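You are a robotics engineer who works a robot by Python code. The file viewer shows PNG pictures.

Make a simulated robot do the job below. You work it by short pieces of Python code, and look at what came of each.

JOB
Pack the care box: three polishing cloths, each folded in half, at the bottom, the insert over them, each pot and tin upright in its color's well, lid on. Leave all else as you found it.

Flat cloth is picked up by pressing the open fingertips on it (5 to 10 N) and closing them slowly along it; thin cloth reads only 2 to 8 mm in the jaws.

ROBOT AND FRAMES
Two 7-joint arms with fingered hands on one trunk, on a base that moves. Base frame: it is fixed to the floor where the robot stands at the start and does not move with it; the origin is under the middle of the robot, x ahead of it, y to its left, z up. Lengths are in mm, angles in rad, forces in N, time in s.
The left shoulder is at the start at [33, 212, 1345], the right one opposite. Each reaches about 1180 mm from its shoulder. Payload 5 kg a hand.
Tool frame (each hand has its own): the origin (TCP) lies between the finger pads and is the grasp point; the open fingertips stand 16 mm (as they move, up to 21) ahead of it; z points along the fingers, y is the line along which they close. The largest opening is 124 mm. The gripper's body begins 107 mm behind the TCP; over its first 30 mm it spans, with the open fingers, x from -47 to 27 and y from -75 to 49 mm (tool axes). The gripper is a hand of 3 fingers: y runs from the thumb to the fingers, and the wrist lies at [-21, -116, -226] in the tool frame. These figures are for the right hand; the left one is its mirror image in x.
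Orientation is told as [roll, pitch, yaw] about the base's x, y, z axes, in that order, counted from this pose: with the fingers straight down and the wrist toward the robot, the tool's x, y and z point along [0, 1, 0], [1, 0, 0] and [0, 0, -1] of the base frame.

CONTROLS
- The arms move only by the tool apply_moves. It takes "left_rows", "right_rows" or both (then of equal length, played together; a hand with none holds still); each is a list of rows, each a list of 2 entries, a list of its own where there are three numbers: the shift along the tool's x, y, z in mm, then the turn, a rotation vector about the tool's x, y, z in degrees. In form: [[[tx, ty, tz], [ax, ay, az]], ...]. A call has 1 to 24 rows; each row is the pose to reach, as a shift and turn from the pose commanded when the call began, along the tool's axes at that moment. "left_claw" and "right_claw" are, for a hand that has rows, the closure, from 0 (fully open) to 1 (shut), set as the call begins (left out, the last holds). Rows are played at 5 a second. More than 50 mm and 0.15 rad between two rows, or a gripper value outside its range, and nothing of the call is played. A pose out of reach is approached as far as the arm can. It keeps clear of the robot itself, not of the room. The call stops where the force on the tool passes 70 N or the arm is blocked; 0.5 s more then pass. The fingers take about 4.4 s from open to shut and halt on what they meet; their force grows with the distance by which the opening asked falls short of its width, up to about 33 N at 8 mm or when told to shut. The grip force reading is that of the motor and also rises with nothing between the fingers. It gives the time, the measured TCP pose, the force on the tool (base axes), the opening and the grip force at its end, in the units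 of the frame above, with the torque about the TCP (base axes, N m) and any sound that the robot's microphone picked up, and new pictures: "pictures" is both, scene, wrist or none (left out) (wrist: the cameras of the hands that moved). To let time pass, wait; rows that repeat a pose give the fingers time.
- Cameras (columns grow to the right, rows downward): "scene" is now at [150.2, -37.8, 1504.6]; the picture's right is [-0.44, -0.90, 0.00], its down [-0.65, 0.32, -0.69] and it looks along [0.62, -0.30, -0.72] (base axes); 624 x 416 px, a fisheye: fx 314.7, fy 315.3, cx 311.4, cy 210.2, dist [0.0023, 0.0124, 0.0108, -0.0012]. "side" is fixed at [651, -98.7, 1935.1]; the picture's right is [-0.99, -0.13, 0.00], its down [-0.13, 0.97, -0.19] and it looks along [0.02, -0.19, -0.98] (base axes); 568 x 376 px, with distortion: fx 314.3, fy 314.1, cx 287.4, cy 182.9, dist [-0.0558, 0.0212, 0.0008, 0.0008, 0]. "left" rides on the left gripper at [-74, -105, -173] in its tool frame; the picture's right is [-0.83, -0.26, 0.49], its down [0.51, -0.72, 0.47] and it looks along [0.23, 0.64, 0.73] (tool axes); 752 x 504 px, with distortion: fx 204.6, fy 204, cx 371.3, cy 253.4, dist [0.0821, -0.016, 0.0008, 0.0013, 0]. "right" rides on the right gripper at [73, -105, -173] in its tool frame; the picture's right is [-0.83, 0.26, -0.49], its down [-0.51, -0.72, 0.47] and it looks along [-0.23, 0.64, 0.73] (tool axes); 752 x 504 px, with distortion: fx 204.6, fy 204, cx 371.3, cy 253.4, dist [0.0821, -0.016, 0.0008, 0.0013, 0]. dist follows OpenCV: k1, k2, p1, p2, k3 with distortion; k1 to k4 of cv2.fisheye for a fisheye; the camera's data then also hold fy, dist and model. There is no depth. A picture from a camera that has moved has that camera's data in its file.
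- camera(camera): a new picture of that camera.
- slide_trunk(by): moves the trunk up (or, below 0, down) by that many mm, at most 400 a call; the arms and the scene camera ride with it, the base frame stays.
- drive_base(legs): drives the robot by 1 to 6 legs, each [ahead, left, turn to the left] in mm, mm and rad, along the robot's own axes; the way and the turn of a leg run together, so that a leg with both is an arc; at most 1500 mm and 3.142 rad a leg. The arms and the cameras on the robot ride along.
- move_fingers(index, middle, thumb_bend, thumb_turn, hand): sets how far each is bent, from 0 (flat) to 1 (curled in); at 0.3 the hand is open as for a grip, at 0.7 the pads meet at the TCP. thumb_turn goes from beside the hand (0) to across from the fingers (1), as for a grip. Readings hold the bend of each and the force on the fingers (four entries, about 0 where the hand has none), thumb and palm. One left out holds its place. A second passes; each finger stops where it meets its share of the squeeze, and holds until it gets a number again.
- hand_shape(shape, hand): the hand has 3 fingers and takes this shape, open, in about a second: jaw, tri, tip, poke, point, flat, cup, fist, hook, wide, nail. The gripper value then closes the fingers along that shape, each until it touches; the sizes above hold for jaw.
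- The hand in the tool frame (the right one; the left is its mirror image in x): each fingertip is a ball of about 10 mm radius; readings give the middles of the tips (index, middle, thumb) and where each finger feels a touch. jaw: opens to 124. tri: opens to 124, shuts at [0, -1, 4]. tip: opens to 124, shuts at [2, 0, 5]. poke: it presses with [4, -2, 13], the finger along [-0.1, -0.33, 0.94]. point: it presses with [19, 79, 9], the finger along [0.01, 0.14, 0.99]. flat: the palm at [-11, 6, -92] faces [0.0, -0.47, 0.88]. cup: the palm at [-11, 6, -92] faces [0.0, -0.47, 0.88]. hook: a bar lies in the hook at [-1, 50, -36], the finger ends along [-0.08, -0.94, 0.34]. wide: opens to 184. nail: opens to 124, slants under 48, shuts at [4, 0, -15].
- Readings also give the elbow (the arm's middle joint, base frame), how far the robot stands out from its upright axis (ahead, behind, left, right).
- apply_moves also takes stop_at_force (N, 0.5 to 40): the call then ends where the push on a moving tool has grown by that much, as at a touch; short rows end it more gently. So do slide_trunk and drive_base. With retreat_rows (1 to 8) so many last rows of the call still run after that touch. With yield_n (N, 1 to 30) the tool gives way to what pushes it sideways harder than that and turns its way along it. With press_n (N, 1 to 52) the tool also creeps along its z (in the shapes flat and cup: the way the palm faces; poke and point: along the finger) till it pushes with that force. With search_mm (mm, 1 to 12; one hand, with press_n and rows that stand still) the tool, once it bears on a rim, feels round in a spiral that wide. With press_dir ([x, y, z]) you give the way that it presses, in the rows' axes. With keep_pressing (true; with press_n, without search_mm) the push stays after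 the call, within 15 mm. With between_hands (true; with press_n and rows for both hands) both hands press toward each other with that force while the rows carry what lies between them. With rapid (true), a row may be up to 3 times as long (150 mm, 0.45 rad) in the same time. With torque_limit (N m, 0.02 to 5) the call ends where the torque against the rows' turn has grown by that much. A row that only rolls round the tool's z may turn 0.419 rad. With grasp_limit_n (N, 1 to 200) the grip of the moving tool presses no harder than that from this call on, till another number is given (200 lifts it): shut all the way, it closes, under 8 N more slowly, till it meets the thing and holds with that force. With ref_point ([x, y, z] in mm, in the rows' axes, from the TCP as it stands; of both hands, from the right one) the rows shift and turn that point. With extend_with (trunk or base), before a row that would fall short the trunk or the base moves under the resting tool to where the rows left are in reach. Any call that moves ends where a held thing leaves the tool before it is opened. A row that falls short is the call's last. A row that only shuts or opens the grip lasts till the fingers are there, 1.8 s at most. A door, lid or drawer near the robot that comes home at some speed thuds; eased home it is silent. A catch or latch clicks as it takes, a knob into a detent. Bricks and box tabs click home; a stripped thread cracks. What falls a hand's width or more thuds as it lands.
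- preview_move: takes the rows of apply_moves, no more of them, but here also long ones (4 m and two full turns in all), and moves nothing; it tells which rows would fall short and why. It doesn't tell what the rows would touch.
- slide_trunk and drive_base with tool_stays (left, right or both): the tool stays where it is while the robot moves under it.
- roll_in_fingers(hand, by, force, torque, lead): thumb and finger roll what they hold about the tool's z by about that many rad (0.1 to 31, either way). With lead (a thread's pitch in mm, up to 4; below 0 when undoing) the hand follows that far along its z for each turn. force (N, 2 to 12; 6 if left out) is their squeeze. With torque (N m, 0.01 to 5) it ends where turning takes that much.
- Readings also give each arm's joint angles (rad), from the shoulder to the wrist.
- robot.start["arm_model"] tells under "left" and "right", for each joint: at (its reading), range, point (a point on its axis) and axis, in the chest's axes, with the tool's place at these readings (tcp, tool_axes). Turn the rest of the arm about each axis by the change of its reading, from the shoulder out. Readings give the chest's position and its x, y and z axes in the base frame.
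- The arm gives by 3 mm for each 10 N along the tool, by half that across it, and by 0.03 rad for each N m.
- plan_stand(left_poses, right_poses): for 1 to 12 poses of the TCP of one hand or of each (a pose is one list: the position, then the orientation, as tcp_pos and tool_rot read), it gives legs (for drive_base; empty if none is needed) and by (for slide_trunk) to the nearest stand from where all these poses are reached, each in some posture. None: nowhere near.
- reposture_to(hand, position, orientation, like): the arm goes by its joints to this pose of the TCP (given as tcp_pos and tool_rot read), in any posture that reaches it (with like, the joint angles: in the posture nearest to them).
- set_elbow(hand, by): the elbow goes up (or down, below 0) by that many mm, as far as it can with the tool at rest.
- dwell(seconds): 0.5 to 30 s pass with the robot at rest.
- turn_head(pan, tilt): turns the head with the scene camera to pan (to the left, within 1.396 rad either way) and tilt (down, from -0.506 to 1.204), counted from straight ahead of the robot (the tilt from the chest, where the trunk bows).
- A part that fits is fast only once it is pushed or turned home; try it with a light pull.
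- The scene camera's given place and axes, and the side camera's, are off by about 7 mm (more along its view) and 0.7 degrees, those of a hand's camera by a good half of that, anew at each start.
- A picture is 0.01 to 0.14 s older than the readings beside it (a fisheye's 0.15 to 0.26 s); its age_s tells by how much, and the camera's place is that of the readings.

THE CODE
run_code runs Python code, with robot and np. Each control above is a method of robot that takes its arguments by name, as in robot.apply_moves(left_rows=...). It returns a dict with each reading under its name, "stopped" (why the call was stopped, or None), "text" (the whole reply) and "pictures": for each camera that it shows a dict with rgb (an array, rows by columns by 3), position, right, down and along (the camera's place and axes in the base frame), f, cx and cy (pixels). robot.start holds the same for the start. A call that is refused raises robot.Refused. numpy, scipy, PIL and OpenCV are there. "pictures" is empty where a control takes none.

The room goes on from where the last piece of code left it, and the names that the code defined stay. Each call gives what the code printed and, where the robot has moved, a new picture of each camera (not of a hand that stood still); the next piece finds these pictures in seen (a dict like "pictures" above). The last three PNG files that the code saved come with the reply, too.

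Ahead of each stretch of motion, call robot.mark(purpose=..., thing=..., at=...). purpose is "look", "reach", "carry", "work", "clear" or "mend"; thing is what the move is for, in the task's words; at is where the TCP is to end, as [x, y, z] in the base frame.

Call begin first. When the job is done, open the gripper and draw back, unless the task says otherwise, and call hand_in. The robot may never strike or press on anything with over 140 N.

Request:
begin()

```text
The code runs in /workdir/runs/start0.
time: 0.0
left_tcp_pos: [757.6, -82.4, 950.4]
left_tool_rot: [0.004, -0.002, -0.007]
left_ft_force: [0.0, 0.0, 0.0]
left_wrist_torque: [0.0, 0.0, 0.0]
left_grip_width: 123.7
left_gripper_force: 0.1
left_shape: jaw
left_bend: [0.3, 0.3, 0.3, 0.97]
left_finger forces: [0.1, 0.0, 0.0, 0.0, 0.0, 0.0]
left_fingertips: [[-8.9, 71.4, 3.9], [16.1, 71.2, 4.7], [0.3, -71.9, 2.1]]
left_joint angles: [1.012, 0.148, -0.819, 1.616, 0.18, -1.581, 0.806]
left_elbow: [377.8, 255.8, 1014.0]
right_tcp_pos: [403.4, -560.9, 1015.0]
right_tool_rot: [0.005, -0.007, 0.002]
right_ft_force: [0.0, 0.0, 0.0]
right_wrist_torque: [0.0, 0.0, 0.0]
right_grip_width: 123.7
right_gripper_force: 0.1
right_shape: jaw
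right_bend: [0.3, 0.3, 0.3, 0.97]
right_finger forces: [0.0, 0.1, 0.0, 0.1, 0.0, 0.0]
right_fingertips: [[8.9, 71.5, 3.8], [-16.1, 71.6, 4.2], [0.4, -72.4, 1.2]]
right_joint angles: [0.41, 2.164, -0.948, 2.251, 0.208, -0.164, 1.7]
right_elbow: [15.8, -623.9, 1588.9]
trunk travel left (down, up): [-528.0, 35.0]
robot x, y, heading: [-0.1, 1.6, -0.0]
stands out: [860.0, 260.0, 340.0, 710.0]
chest position: [13.4, -0.2, 1349.9]
chest axes: [[0.9672, 0.0, -0.254], [0.0, 1.0, 0.0], [0.254, 0.0, 0.9672]]
head pan, tilt: [-0.456, 0.806]
at 0 s; pictures: scene, right, left, side
```

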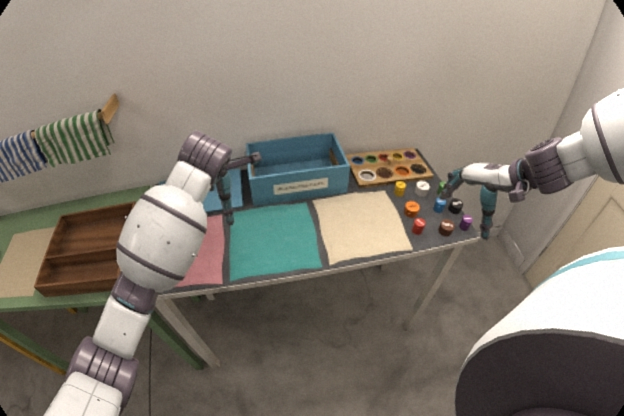

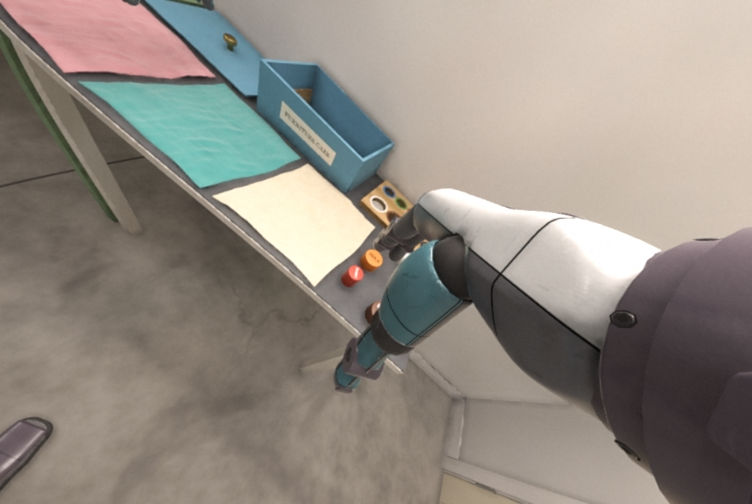

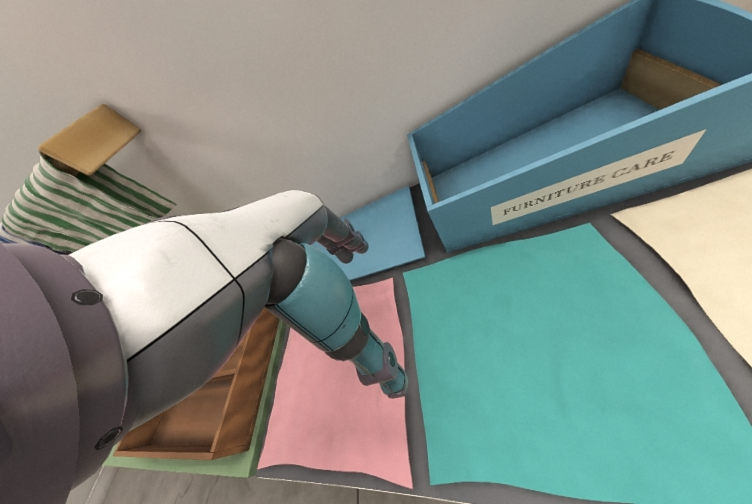

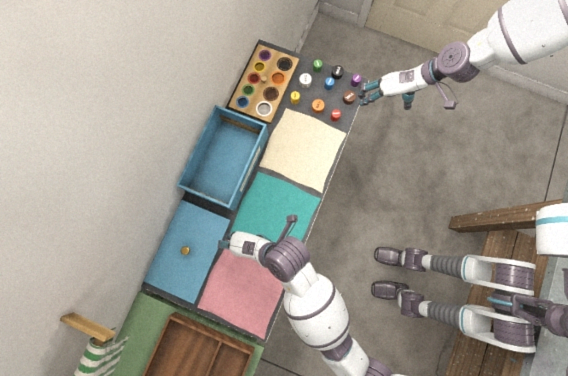

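```python
from PIL import Image
import cv2, json
S=robot.start
print(S.keys())
for k,v in S['pictures'].items():
    print(k,{a:(b if a!='rgb' else b.shape) for a,b in v.items()})
print(S['arm_model'])
def crop(p,box,s,name):
    im=Image.fromarray(p['rgb'] if isinstance(p,dict) else p).crop(box)
    im=im.resize((int(im.width*s),int(im.height*s)),Image.BICUBIC); im.save(name)
crop(S['pictures']['side'],(130,20,400,360),4,'a.png')
crop(S['pictures']['scene'],(160,110,500,300),4,'b.png')
crop(S['pictures']['side'],(210,30,380,135),8,'c.png')
```

```text
dict_keys(['stopped', 'text', 'time', 'left_tcp_pos', 'left_tool_rot', 'left_ft_force', 'left_wrist_torque', 'left_grip_width', 'left_gripper_force', 'left_shape', 'left_bend', 'left_finger forces', 'left_fingertips', 'left_joint angles', 'left_elbow', 'right_tcp_pos', 'right_tool_rot', 'right_ft_force', 'right_wrist_torque', 'right_grip_width', 'right_gripper_force', 'right_shape', 'right_bend', 'right_finger forces', 'right_fingertips', 'right_joint angles', 'right_elbow', 'trunk travel left (down, up)', 'robot x, y, heading', 'stands out', 'chest position', 'chest axes', 'head pan, tilt', 'pictures', 'arm_model'])
scene {'position': array([ 150.2,  -37.8, 1504.6]), 'right': array([-0.4402, -0.8979,  0.    ]), 'down': array([-0.6483,  0.3179, -0.6918]), 'along': array([ 0.6212, -0.3046, -0.7221]), 'f': 314.7, 'cx': 311.4, 'cy': 210.2, 'fy': 315.3, 'dist': array([ 0.0023,  0.0124,  0.0108, -0.0012]), 'model': 'fisheye', 'age_s': 0.232, 'rgb': (416, 624, 3)}
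right {'position': array([ 296.6, -488.5, 1188.1]), 'right': array([ 0.2589, -0.8326,  0.4897]), 'down': array([-0.7174, -0.5053, -0.4798]), 'along': array([ 0.6468, -0.2271, -0.728 ]), 'f': 204.6, 'cx': 371.3, 'cy': 253.4, 'fy': 204.0, 'dist': array([ 0.0821, -0.016 ,  0.0008,  0.0013,  0.    ]), 'model': 'radial', 'age_s': 0.037, 'rgb': (504, 752, 3)}
left {'position': array([ 652.2, -155.7, 1123.5]), 'right': array([-0.2669, -0.8262, -0.4961]), 'down': array([-0.7156,  0.5146, -0.4722]), 'along': array([ 0.6455,  0.229 , -0.7287]), 'f': 204.6, 'cx': 371.3, 'cy': 253.4, 'fy': 204.0, 'dist': array([ 0.0821, -0.016 ,  0.0008,  0.0013,  0.    ]), 'model': 'radial', 'age_s': 0.047, 'rgb': (504, 752, 3)}
side {'position': array([ 651. ,  -98.7, 1935.1]), 'right': array([-0.9913, -0.1315,  0.    ]), 'down': array([-0.1292,  0.9736, -0.1882]), 'along': array([ 0.0247, -0.1865, -0.9821]), 'f': 314.3, 'cx': 287.4, 'cy': 182.9, 'fy': 314.1, 'dist': array([-0.0558,  0.0212,  0.0008,  0.0008,  0.    ]), 'model': 'radial', 'age_s': 0.056, 'rgb': (376, 568, 3)}
{'left': {'at': [1.01212, 0.14818, -0.81786, 1.6167, 0.18047, -1.5804, 0.80704], 'range': [[-1.15192, 2.96706], [-0.40143, 2.56563], [-2.56563, 2.56563], [0.03491, 2.51327], [-2.86234, 2.86234], [-2.00713, 2.00713], [-3.00197, 3.00197]], 'point': [[20.0, 127.9, 0.0], [20.0, 211.7, 0.0], [140.4, 232.9, -75.2], [437.5, 256.4, -232.0], [527.0, 157.7, -172.8], [651.5, -60.8, -8.8], [694.8, -60.9, -42.8]], 'axis': [[0.0, -1.0, 0.0], [0.5301, 0.0, 0.848], [-0.8387, -0.1476, 0.5242], [-0.3012, -0.6762, -0.6723], [-0.4148, 0.7277, -0.5462], [-0.4504, -0.6858, -0.5717], [-0.7865, 0.0018, 0.6175]], 'slides': [False, False, False, False, False, False, False], 'tcp': [821.2, -82.3, -197.2], 'tool_axes': [[0.0063, 1.0, 0.0052], [0.9665, -0.0075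, 0.2565], [0.2565, 0.0034, -0.9665]]}, 'right': {'at': [0.40945, 2.16491, -0.94719, 2.2513, 0.20822, -0.16493, 1.70047], 'range': [[-1.15192, 2.96706], [-0.40143, 2.56563], [-2.56563, 2.56563], [0.03491, 2.51327], [-2.86234, 2.86234], [-2.00713, 2.00713], [-3.00197, 3.00197]], 'point': [[20.0, -128.0, 0.0], [20.0, -211.7, 0.0], [-12.0, -330.7, 73.7], [-57.8, -624.5, 231.8], [62.2, -634.1, 149.6], [291.9, -583.6, -37.2], [335.3, -583.3, -71.0]], 'axis': [[0.0, -1.0, 0.0], [-0.9173, 0.0, -0.3981], [-0.2228, -0.8287, 0.5135], [0.552, 0.3269, 0.7671], [0.7648, 0.1681, -0.622], [0.6088, 0.1276, 0.783], [0.789, 0.0054, -0.6143]], 'slides': [False, False, False, False, False, False, False], 'tcp': [462.3, -560.9, -224.7], 'tool_axes': [[-0.0032, 1.0, 0.0047], [0.9655, 0.0019, 0.2604], [0.2604, 0.0054, -0.9655]]}}
at 0 s; pictures: a.png, b.png, c.png
```

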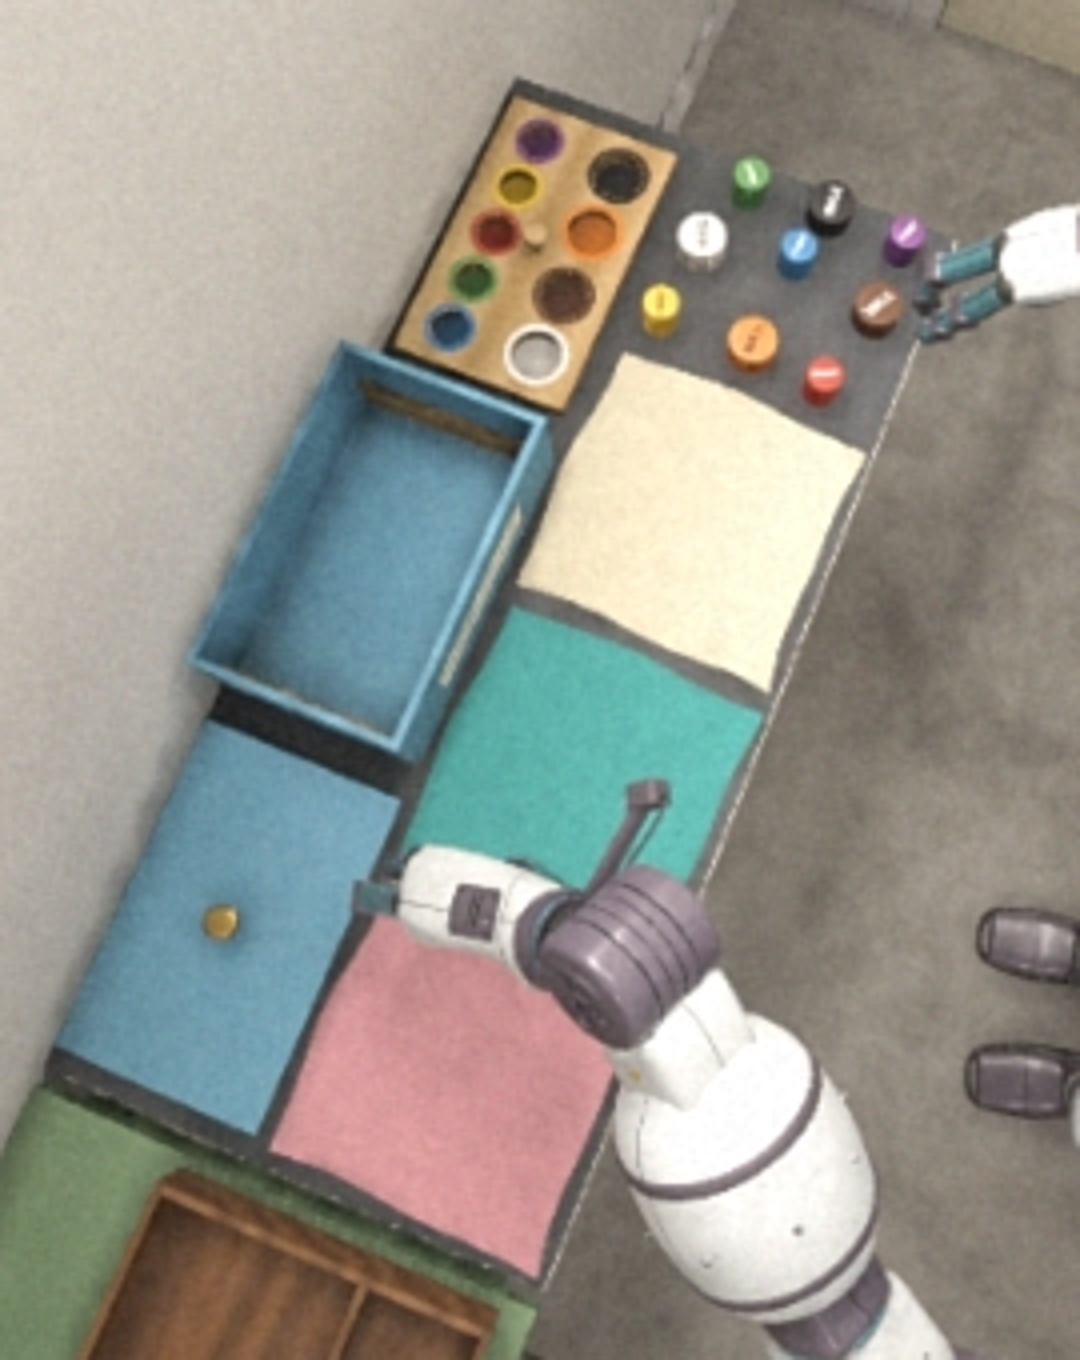

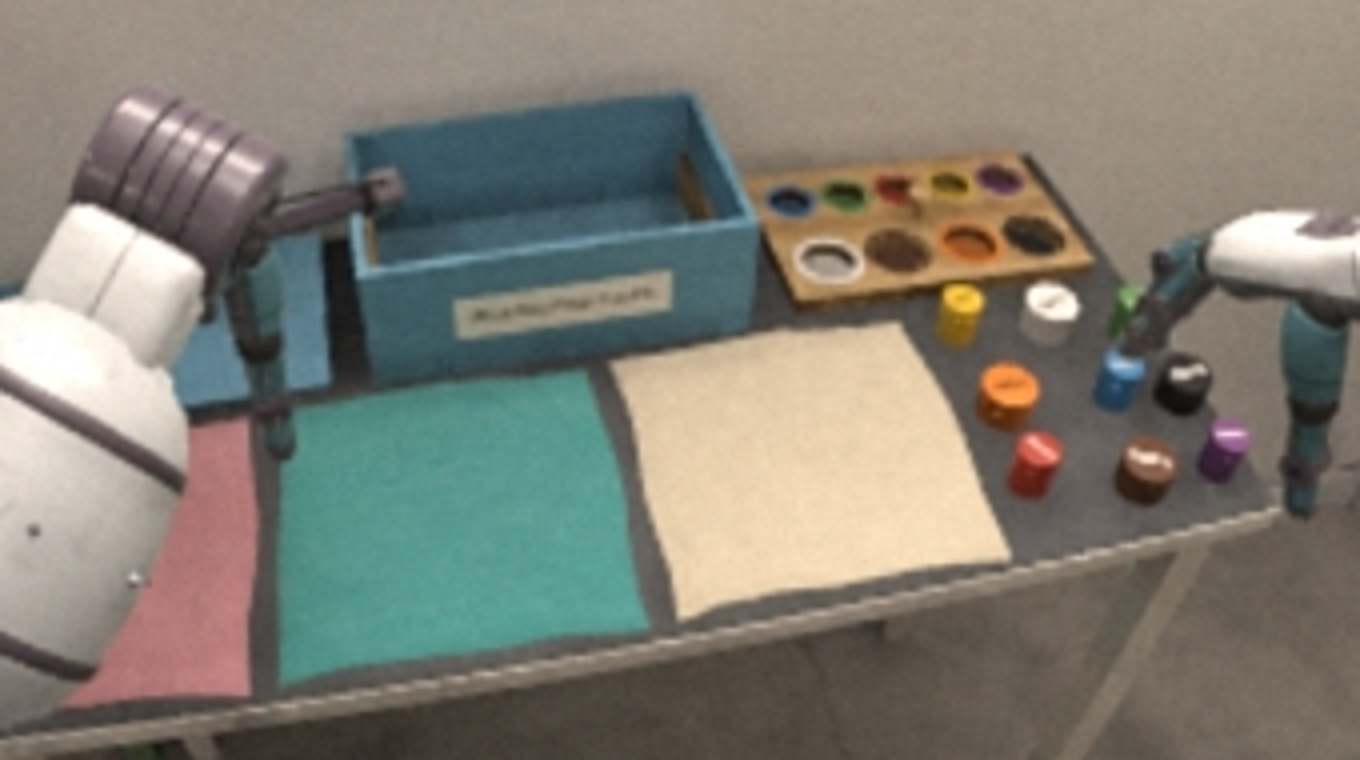

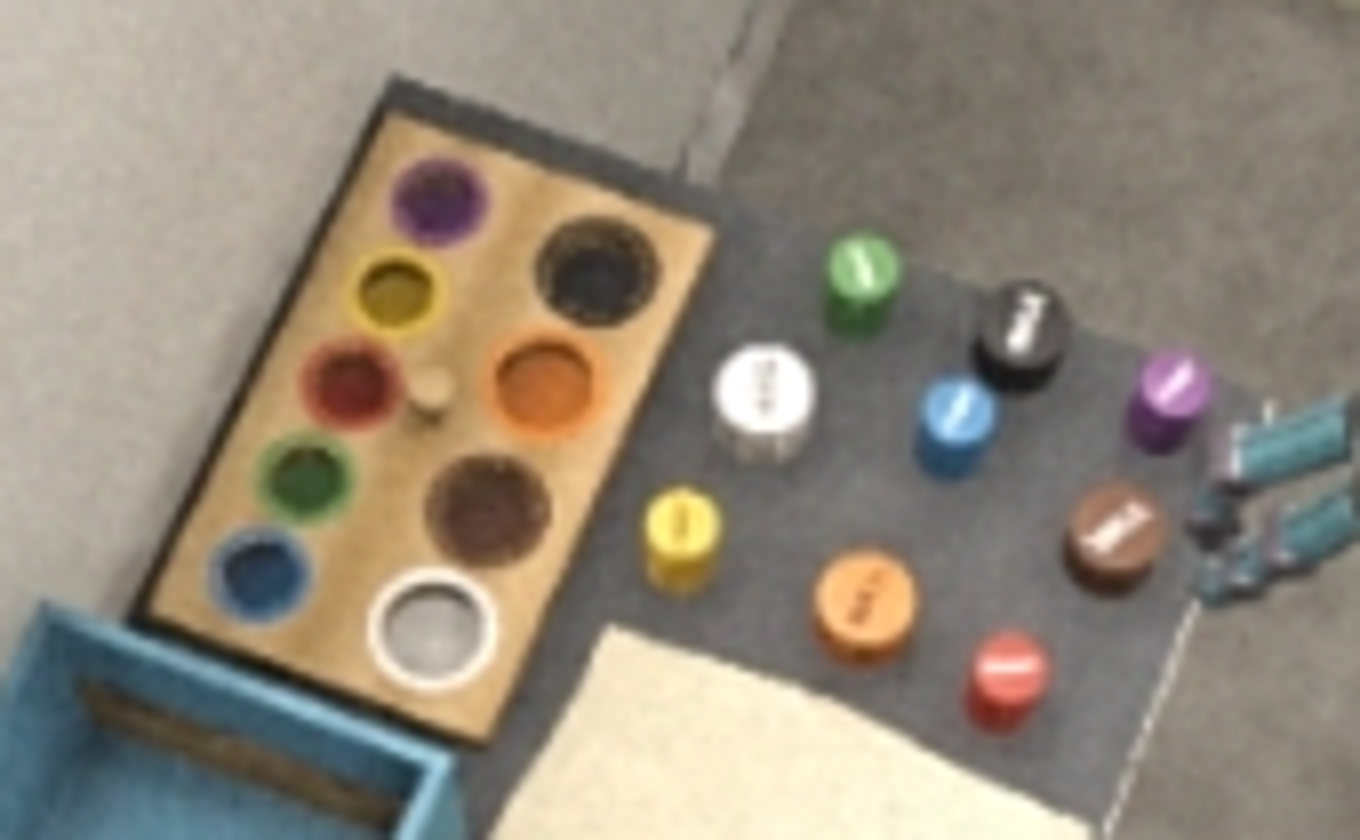

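```python
from scipy.spatial.transform import Rotation as Rot
from scipy.optimize import least_squares
np.set_printoptions(precision=1,suppress=True,linewidth=160)
def Kof(p): return np.array([[p['f'],0,p['cx']],[0,p['fy'],p['cy']],[0,0,1.]])
def Rcam(p):
    R=np.array([p['right'],p['down'],p['along']],float)
    u,_,vt=np.linalg.svd(R); return u@vt
def proj(p,X):
    X=np.atleast_2d(np.array(X,float)); c=(X-p['position'])@Rcam(p).T
    if p['model']=='fisheye':
        r=np.hypot(c[:,0],c[:,1]); th=np.arctan2(r,c[:,2]); k=p['dist']
        td=th*(1+k[0]*th**2+k[1]*th**4+k[2]*th**6+k[3]*th**8)
        x=c[:,0]/np.maximum(r,1e-9)*td; y=c[:,1]/np.maximum(r,1e-9)*td
    else:
        x0=c[:,0]/c[:,2]; y0=c[:,1]/c[:,2]; r2=x0*x0+y0*y0; k=p['dist']
        d=1+k[0]*r2+k[1]*r2*r2+k[4]*r2**3
        x=x0*d+2*k[2]*x0*y0+k[3]*(r2+2*x0*x0); y=y0*d+k[2]*(r2+2*y0*y0)+2*k[3]*x0*y0
    return np.stack([p['f']*x+p['cx'],p['fy']*y+p['cy']],1)
def ray(p,uv):
    uv=np.array(uv,float).reshape(1,1,2)
    if p['model']=='fisheye': n=cv2.fisheye.undistortPoints(uv,Kof(p),np.array(p['dist'],float)).ravel()
    else: n=cv2.undistortPointsIter(uv,Kof(p),np.array(p['dist'],float),None,None,(3,100,1e-9)).ravel()
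    d=Rcam(p).T@np.array([n[0],n[1],1]); return d/np.linalg.norm(d)
def onz(p,uv,z):
    d=ray(p,uv); o=np.array(p['position'],float); return o+d*(z-o[2])/d[2]
def tri(obs):
    A=np.zeros((3,3));b=np.zeros(3)
    for p,uv in obs:
        d=ray(p,uv);o=np.array(p['position'],float);M=np.eye(3)-np.outer(d,d);A+=M;b+=M@o
    X=np.linalg.solve(A,b)
    X=least_squares(lambda X:np.concatenate([proj(p,X)[0]-uv for p,uv in obs]),X).x
    return X,[np.round(proj(p,X)[0]-uv,1).tolist() for p,uv in obs]
def gcrop(p,box,s,name,pts=None,step=10,grid=True):
    from PIL import ImageDraw
    im=Image.fromarray(p['rgb']).crop(box); im=im.resize((int(im.width*s),int(im.height*s)),Image.BICUBIC)
    d=ImageDraw.Draw(im)
    if grid:
        for u in range((box[0]//step+1)*step,box[2],step):
            x=(u+.5-box[0])*s; d.line([(x,0),(x,8)],fill='red'); d.text((x-8,9),str(u),fill='red')
        for v in range((box[1]//step+1)*step,box[3],step):
            y=(v+.5-box[1])*s; d.line([(0,y),(8,y)],fill='red'); d.text((10,y-5),str(v),fill='red')
    if pts is not None:
        for u,v in proj(p,pts):
            x=(u+.5-box[0])*s;y=(v+.5-box[1])*s; d.ellipse([x-2,y-2,x+2,y+2],fill='red')
    im.save(name)
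def uncrop(xy,box,s): return np.array([xy[0]/s+box[0]-.5,xy[1]/s+box[1]-.5])
P0=S['pictures']
crop(P0['right'],(60,0,440,330),3.5,'a.png')
crop(P0['left'],(330,0,752,300),3,'b.png')
```

```text
at 0 s; pictures: a.png, b.png
```

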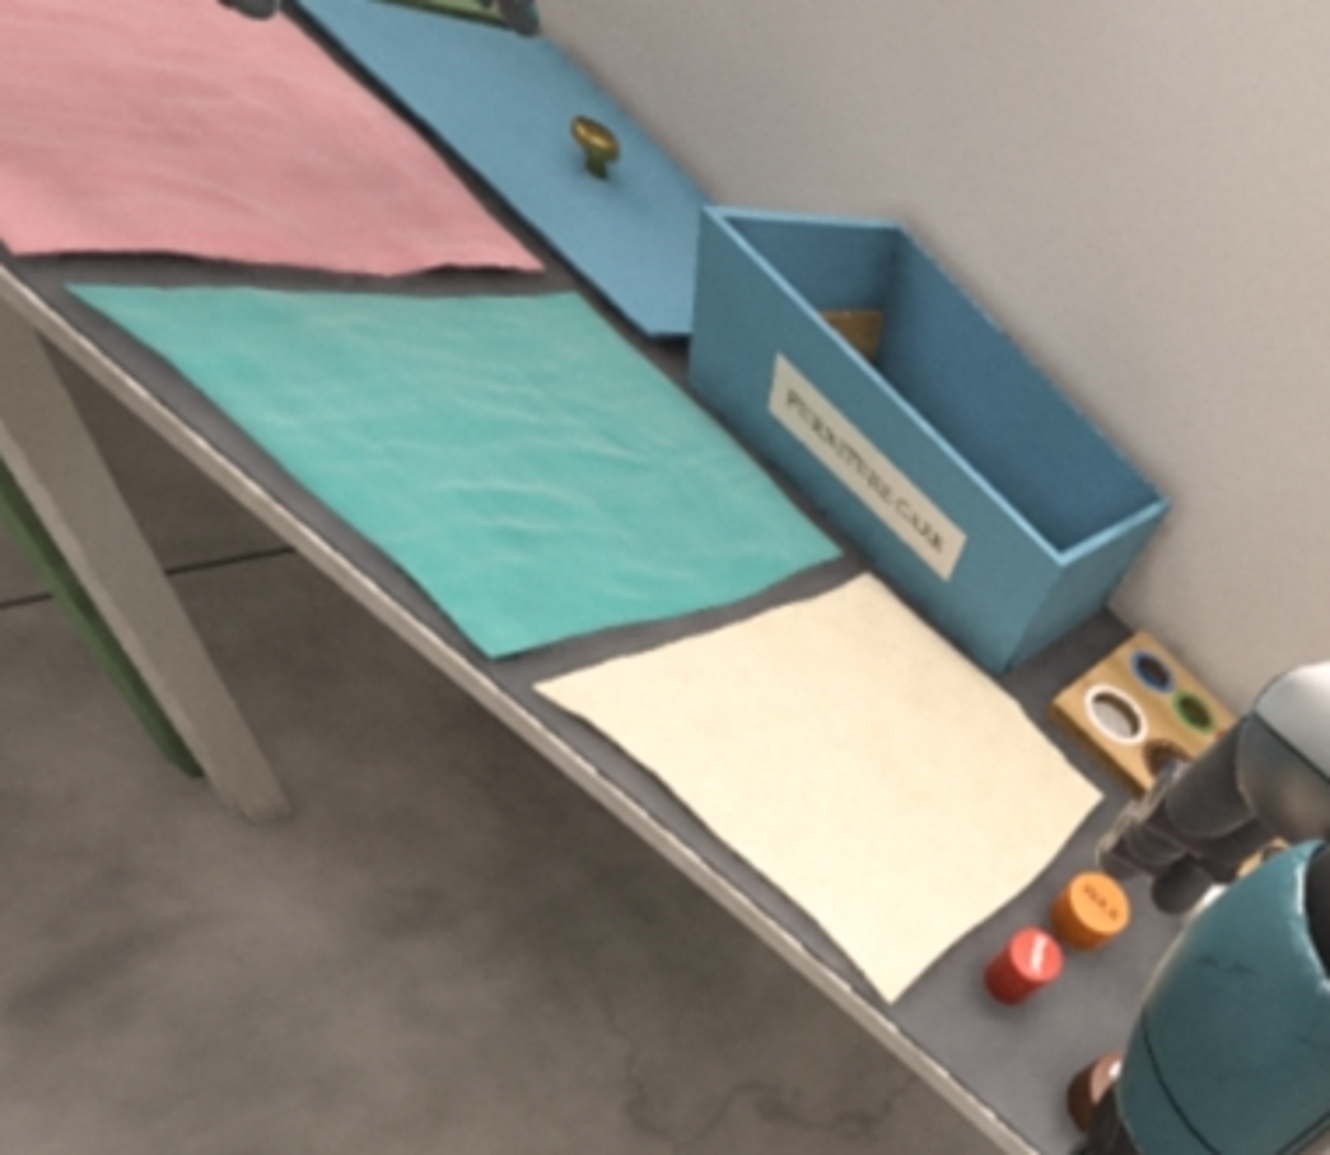

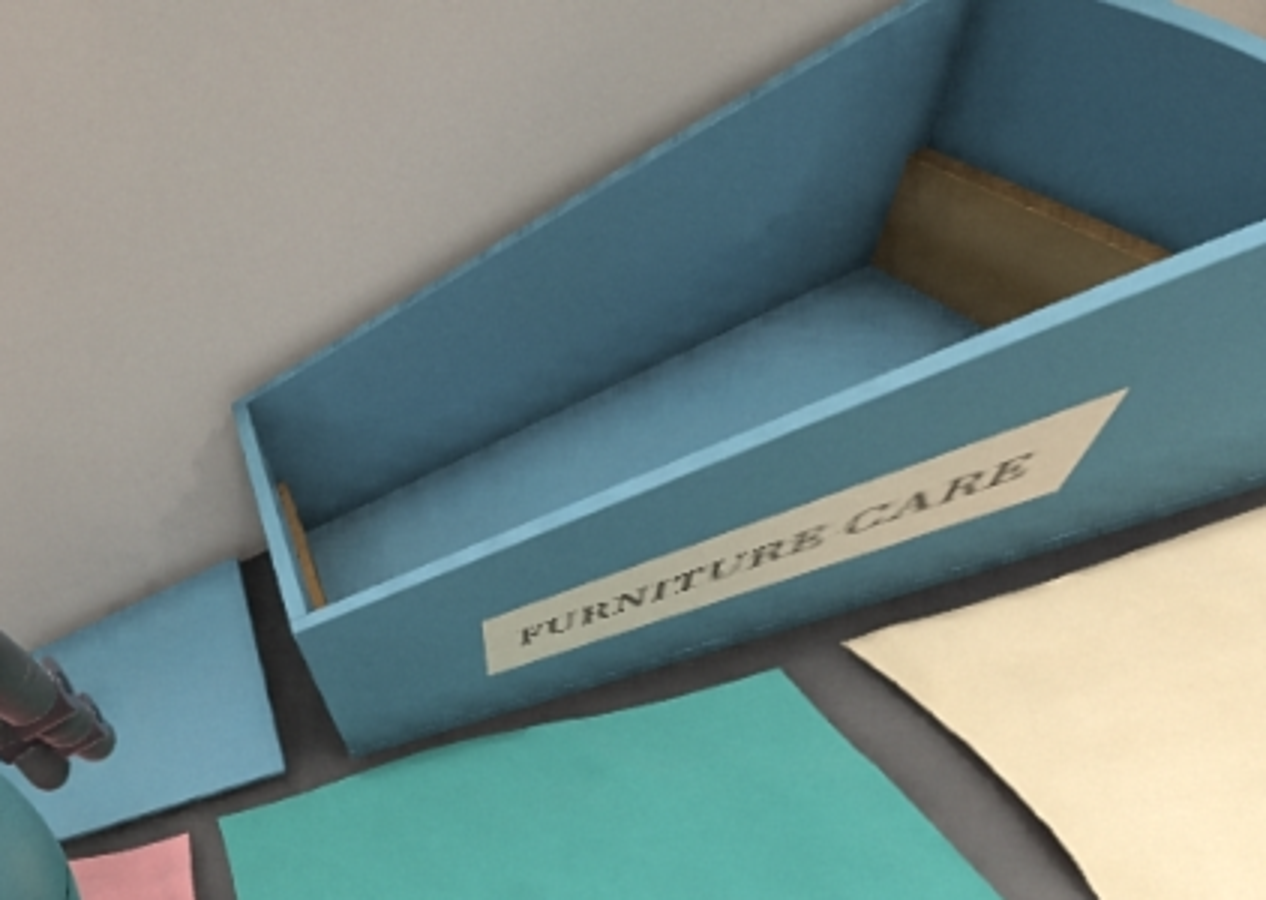

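```python
cs=lambda x,y:uncrop((x,y),(130,20),4); cc=lambda x,y:uncrop((x,y),(160,110),4)
cr=lambda x,y:uncrop((x,y),(60,0),3.5); cl=lambda x,y:uncrop((x,y),(330,0),3); fl=lambda x,y:np.array([x-.5,y-.5])
OB={
'bFL':dict(side=cs(402,753),scene=cc(358,272),right=cr(706,207),left=cl(296,632)),
'bFR':dict(side=cs(548,419),scene=cc(757,218),right=cr(1061,562)),
'bBL':dict(side=cs(190,662),scene=cc(346,134),right=cr(901,225),left=cl(232,407)),
'bBR':dict(side=cs(341,342),scene=cc(694,91),right=cr(1169,503)),
'b0FL':dict(scene=cc(375,388),right=cr(690,385),left=cl(352,755)),
'b0FR':dict(scene=cc(750,330),right=cr(1005,672)),
'tBR':dict(side=cs(514,607),scene=cc(587,371),right=cr(843,554),left=cl(780,668)),
'tFR':dict(side=cs(764,714),scene=cc(649,628),right=cr(493,657)),
'tFL':dict(scene=cc(279,687),right=cr(66,286),left=fl(430,485)),
'tBL':dict(right=cr(580,292),left=cl(219,818)),
'cBL':dict(side=cs(518,584),scene=cc(611,361),right=cr(866,574),left=cl(842,643)),
'cBR':dict(side=cs(626,353),scene=cc(899,324),right=cr(1103,796)),
'cFR':dict(side=cs(865,456),scene=cc(1011,560),right=cr(892,1002)),
'cFL':dict(side=cs(768,691),scene=cc(679,620),right=cr(534,686)),
'pBR':dict(scene=cc(248,419),right=cr(545,270),left=cl(188,833)),
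'pFR':dict(scene=cc(249,695),left=fl(412,488)),
'pFL':dict(side=cs(537,1274),left=fl(257,469)),
'lFR':dict(side=cs(400,799),scene=cc(331,385),right=cr(650,335),left=cl(284,772)),
'lBR':dict(side=cs(212,722),left=cl(236,560)),
'lknob':dict(side=cs(220,921),right=cr(596,135)),
'iFL':dict(side=cs(563,408),scene=cc(797,301),right=cr(1052,704)),
'iBL':dict(side=cs(393,345),right=cr(1142,632)),
'iFR':dict(side=cs(677,154),scene=cc(1093,262)),
'iBR':dict(side=cs(516,95),scene=cc(1022,153)),
'wwhite':dict(side=cs(536,355),scene=cc(829,260),right=cr(1115,713)),
'wblue':dict(side=cs(450,327),scene=cc(790,200),right=cr(1152,671)),
'wgreen':dict(side=cs(473,279),scene=cc(845,195),right=cr(1193,711)),
'wpurple':dict(side=cs(539,141),scene=cc(998,179)),
'wblack':dict(side=cs(619,175),scene=cc(1034,235)),
'worange':dict(side=cs(592,233),scene=cc(968,243)),
'wbrown':dict(side=cs(564,295),scene=cc(897,250)),
'wyellow':dict(side=cs(518,186),scene=cc(949,184)),
'wred':dict(side=cs(496,232),scene=cc(896,189)),
'iknob':dict(side=cs(536,234),scene=cc(918,188)),
'orange':dict(side=cs(752,341),scene=cc(1009,384),right=cr(1098,902)),
'red':dict(side=cs(824,376),scene=cc(1039,450),right=cr(1035,956)),
'yellow':dict(side=cs(661,302),scene=cc(962,298)),
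'white':dict(side=cs(702,235),scene=cc(1053,300)),
'brown':dict(side=cs(878,305),scene=cc(1150,460)),
'purple':dict(side=cs(907,233),scene=cc(1230,436)),
'black':dict(side=cs(832,203),scene=cc(1187,373)),
'blue':dict(side=cs(799,246),scene=cc(1123,366)),
}
def adj(p,d):
    q=dict(p); R=Rot.from_rotvec(d[3:]).as_matrix()
    q['position']=np.array(p['position'])+d[:3]
    for k in('right','down','along'): q[k]=R@np.array(p[k])
    return q
cams=['side','scene','right','left']; names=list(OB)
X0=np.array([tri([(P0[c],uv) for c,uv in OB[n].items()])[0] for n in names])
sig={'side':(5,.008),'scene':(5,.008),'right':(3.5,.005),'left':(3.5,.005)}
def res(v):
    r=[];Q={}
    for i,c in enumerate(cams):
        d=v[6*i:6*i+6];Q[c]=adj(P0[c],d);r+=list(d[:3]/sig[c][0])+list(d[3:]/sig[c][1])
    X=v[24:].reshape(-1,3)
    for n,x in zip(names,X):
        for c,uv in OB[n].items(): r+=list((proj(Q[c],x)[0]-uv)/.5)
    return np.array(r)
sol=least_squares(res,np.r_[np.zeros(24),X0.ravel()],loss='soft_l1',x_scale=np.r_[[1,1,1,.002,.002,.002]*4,np.ones(X0.size)])
D={c:sol.x[6*i:6*i+6] for i,c in enumerate(cams)}
for c in cams: print(c,D[c][:3],np.degrees(D[c][3:]).round(2).tolist())
Q0={c:adj(P0[c],D[c]) for c in cams}
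PT=dict(zip(names,sol.x[24:].reshape(-1,3)))
for n in names: print(n,PT[n],[float(np.linalg.norm(proj(Q0[c],PT[n])[0]-uv).round(1)) for c,uv in OB[n].items()])
```

```text
side [ 0.5 -2.3 -5.2] [0.42, 0.31, 0.12]
scene [-2.2  3.1  2.3] [0.03, -0.18, -0.59]
right [-0.7 -0.4  0.5] [-0.6, 0.15, 0.05]
left [1.5 0.2 0.2] [0.11, -0.36, 0.14]
bFL [ 845.2 -182.7  923.8] [1.2, 1.1, 0.7, 0.3]
bFR [ 769.4 -473.8  924.7] [0.3, 0.6, 0.2]
bBL [1029.8 -229.7  922.7] [0.3, 0.3, 0.7, 0.3]
bBR [ 954.9 -521.6  922.4] [0.3, 0.5, 0.1]
b0FL [ 848.  -181.   811.3] [1.1, 0.1, 0.4]
b0FR [ 772.4 -477.5  816.9] [2.2, 0.5]
tBR [ 785.7 -334.3  813.2] [0.4, 0.6, 0.2, 0.3]
tFR [ 548.7 -265.4  814.1] [0.2, 0.1, 0.1]
tFL [614.7 -27.9 811.4] [0.1, 0.3, 0.2]
tBL [852.5 -99.8 816.1] [0.2, 0.2]
cBL [ 784.8 -355.1  812. ] [0.2, 0.6, 0.7, 0.0]
cBR [ 718.3 -591.6  813.3] [0.1, 0.3, 0.4]
cFR [ 482.5 -523.6  806.9] [0.4, 0.1, 0.2]
cFL [ 546.5 -286.4  812.6] [0.4, 0.1, 0.2]
pBR [854.3 -77.3 814.4] [0.3, 0.7, 0.6]
pFR [616.4  -7.2 812.3] [0.2, 0.1]
pFL [682.6 228.1 818.2] [0.2, 0.1]
lFR [ 856.3 -145.9  819.2] [0.7, 0.4, 0.3, 0.4]
lBR [1036.3 -193.   822.6] [0.5, 0.2]
lknob [988.2 -21.9 846.3] [0.3, 0.2]
iFL [ 768.8 -522.5  822.7] [0.6, 0.6, 0.3]
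iBL [ 936.2 -565.7  823.3] [0.0, 0.0]
iFR [ 696.9 -799.1  822.8] [0.3, 0.3]
iBR [ 861.5 -847.3  821. ] [0.6, 1.2]
wwhite [ 799.9 -572.1  827. ] [0.2, 0.3, 0.1]
wblue [ 884.9 -588.4  827.6] [0.1, 0.1, 0.1]
wgreen [ 871.2 -639.7  827. ] [0.2, 0.1, 0.2]
wpurple [ 831.5 -794.5  825.2] [0.0, 0.0]
wblack [ 749.  -768.5  825.3] [0.0, 0.0]
worange [ 766.5 -703.4  825.1] [0.1, 0.1]
wbrown [ 783.2 -634.6  828.4] [0.1, 0.1]
wyellow [ 844.3 -743.   826. ] [0.1, 0.1]
wred [ 857.7 -690.4  827.3] [0.3, 0.3]
iknob [ 813.9 -675.   862.5] [0.1, 0.1]
orange [ 602.  -610.1  836.1] [0.3, 0.4, 0.2]
red [ 533.  -581.1  843.7] [0.2, 0.2, 0.1]
yellow [ 690.9 -630.1  848. ] [0.1, 0.1]
white [ 661.2 -708.6  839.5] [0.1, 0.1]
brown [ 488.6 -662.3  835.2] [0.1, 0.0]
purple [ 469.8 -734.6  844. ] [0.1, 0.1]
black [ 542.5 -760.3  836.5] [0.1, 0.1]
blue [ 569.9 -706.4  843.8] [0.2, 0.2]
at 0 s; pictures: none, as the robot has not moved
```

```python
a=[np.arctan2(*(PT['bBL']-PT['bFL'])[[1,0]]),np.arctan2(*(PT['bBR']-PT['bFR'])[[1,0]]),np.arctan2(*(PT['bFL']-PT['bFR'])[[1,0]])-np.pi/2,np.arctan2(*(PT['bBL']-PT['bBR'])[[1,0]])-np.pi/2]
print(np.degrees(a).round(2).tolist())
TH=-0.2515
RT=Rot.from_euler('z',TH).as_matrix()
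W=lambda t:np.array(t,float)@RT.T    # table->base
T=lambda w:np.array(w,float)@RT      # base->table
for n in names: print(n,T(PT[n]))
R0=np.array([[0,1,0],[1,0,0],[0,0,-1.]]).T
def Rof(rpy): return Rot.from_euler('xyz',rpy).as_matrix()@R0
def rpyof(R): return Rot.from_matrix(R@R0.T).as_euler('xyz')
def RTool(yaw=0,pitch=0,roll=0):
    # degrees in table axes; pitch<0: fingers point ahead
    return RT@Rot.from_euler('z',yaw,degrees=True).as_matrix()@Rot.from_euler('y',pitch,degrees=True).as_matrix()@Rot.from_euler('x',roll,degrees=True).as_matrix()@R0
def ortho(p,ur,vr,z,s,name=None,step=50,pts=None):
    from PIL import ImageDraw
    H=int((ur[1]-ur[0])*s);Wd=int((vr[1]-vr[0])*s)
    uu=ur[1]-(np.arange(H)+.5)/s; vv=vr[1]-(np.arange(Wd)+.5)/s
    U,V=np.meshgrid(uu,vv,indexing='ij'); X=W(np.stack([U.ravel(),V.ravel(),np.full(U.size,z)],1))
    m=proj(p,X); c=(X-p['position'])@Rcam(p).T
    if p['model']!='fisheye': m[(c[:,2]<=1)|(np.hypot(c[:,0],c[:,1])>2.05*c[:,2])]=-10
    m=m.reshape(H,Wd,2).astype(np.float32)
    out=cv2.remap(np.ascontiguousarray(p['rgb']),m[...,0],m[...,1],cv2.INTER_CUBIC)
    im=Image.fromarray(out); d=ImageDraw.Draw(im)
    if step:
        for u in np.arange(np.ceil(ur[0]/step)*step,ur[1],step):
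            y=(ur[1]-u)*s; d.text((2,y-5),'%d'%u,fill='red')
            for v in np.arange(np.ceil(vr[0]/step)*step,vr[1],step):
                x=(vr[1]-v)*s; d.line([(x-3,y),(x+3,y)],fill='red'); d.line([(x,y-3),(x,y+3)],fill='red')
        for v in np.arange(np.ceil(vr[0]/step)*step,vr[1],step): d.text(((vr[1]-v)*s-8,2),'%d'%v,fill='red')
    if pts is not None:
        for q in pts:
            x=(vr[1]-q[1])*s;y=(ur[1]-q[0])*s
            r=q[2]*s if len(q)>2 else 2
            d.ellipse([x-r,y-r,x+r,y+r],outline='yellow')
    if name: im.save(name)
    return im
ortho(Q0['side'],(500,1120),(-700,480),811,1.2,'a.png')
ortho(Q0['side'],(-500,1100),(-1100,700),0,.6,'b.png',step=100)
pose=lambda t,R:list(W(t))+list(rpyof(R))
Lp=[pose((724,344,830),RTool(-12)),pose((724,80,830),RTool(-12)),pose((724,-188,830),RTool(-12)),pose((995,-37,840),RTool(-12,-12)),pose((963,224,850),RTool(0)),pose((724,-188,1000),RTool(-12))]
Rp=[pose((724,184,830),RTool(12)),pose((724,-348,830),RTool(12)),pose((995,-197,840),RTool(12,-12)),pose((959,-459,850),RTool(0)),pose((640,-600,840),RTool(0)),pose((724,184,1000),RTool(12))]
print(robot.plan_stand(left_poses=Lp,right_poses=Rp))
# ledge and floor of box
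print('ledge back top (left cam):',[T(onz(Q0['left'],cl(915,155),z)) for z in (850,860,870)])
print('floor corner:',[T(onz(Q0['left'],cl(870,266),z)) for z in (812,816,820)])
```

```text
[-14.3, -14.45, -14.6, -14.39]
bFL [864.1  33.4 923.8]
bFR [ 863.  -267.4  924.7]
bBL [1054.6   33.8  922.7]
bBR [1054.7 -267.5  922.4]
b0FL [866.4  35.7 811.3]
b0FR [ 866.9 -270.3  816.9]
tBR [ 844.2 -128.3  813.2]
tFR [ 597.5 -120.4  814.1]
tFL [602.3 125.9 811.4]
tBL [850.5 115.5 816.1]
cBL [ 848.5 -148.6  812. ]
cBR [ 842.9 -394.2  813.3]
cFR [ 597.6 -387.1  806.9]
cFL [ 600.6 -141.4  812.6]
pBR [846.7 137.8 814.4]
pFR [598.8 146.4 812.3]
pFL [604.4 390.8 818.2]
lFR [865.7  71.8 819.2]
lBR [1051.7   71.   822.6]
lknob [962.6 224.7 846.3]
iFL [ 874.6 -314.8  822.7]
iBL [1047.5 -314.9  823.3]
iFR [ 873.8 -600.5  822.8]
iBR [1045.3 -606.2  821. ]
wwhite [ 917.1 -355.   827. ]
wblue [1003.5 -349.7  827.6]
wgreen [1003.  -402.8  827. ]
wpurple [1003.1 -562.6  825.2]
wblack [ 916.7 -558.   825.3]
worange [ 917.4 -490.6  825.1]
wbrown [ 916.5 -419.7  828.4]
wyellow [1002.6 -509.6  826. ]
wred [1002.5 -455.2  827.3]
iknob [ 956.3 -451.3  862.5]
orange [ 734.9 -441.1  836.1]
red [ 660.8 -430.2  843.7]
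yellow [ 825.9 -438.3  848. ]
white [ 816.7 -521.8  839.5]
brown [ 638.  -519.9  835.2]
purple [ 637.8 -594.5  844. ]
black [ 714.6 -601.4  836.5]
blue [ 727.7 -542.4  843.8]
{'stopped': None, 'text': 'legs: [[75.0, -75.0, 0.0]]\nby: -200.0', 'legs': [[75.0, -75.0, 0.0]], 'by': -200.0, 'pictures': {}}
ledge back top (left cam): [array([1063. , -271.2,  850. ]), array([1048.7, -260.9,  860. ]), array([1034.4, -250.5,  870. ])]
floor corner: [array([1051.5, -259.9,  812. ]), array([1046.7, -256.4,  816. ]), array([1041.8, -253. ,  820. ])]
at 0 s; pictures: scene, side, a.png, b.png
```

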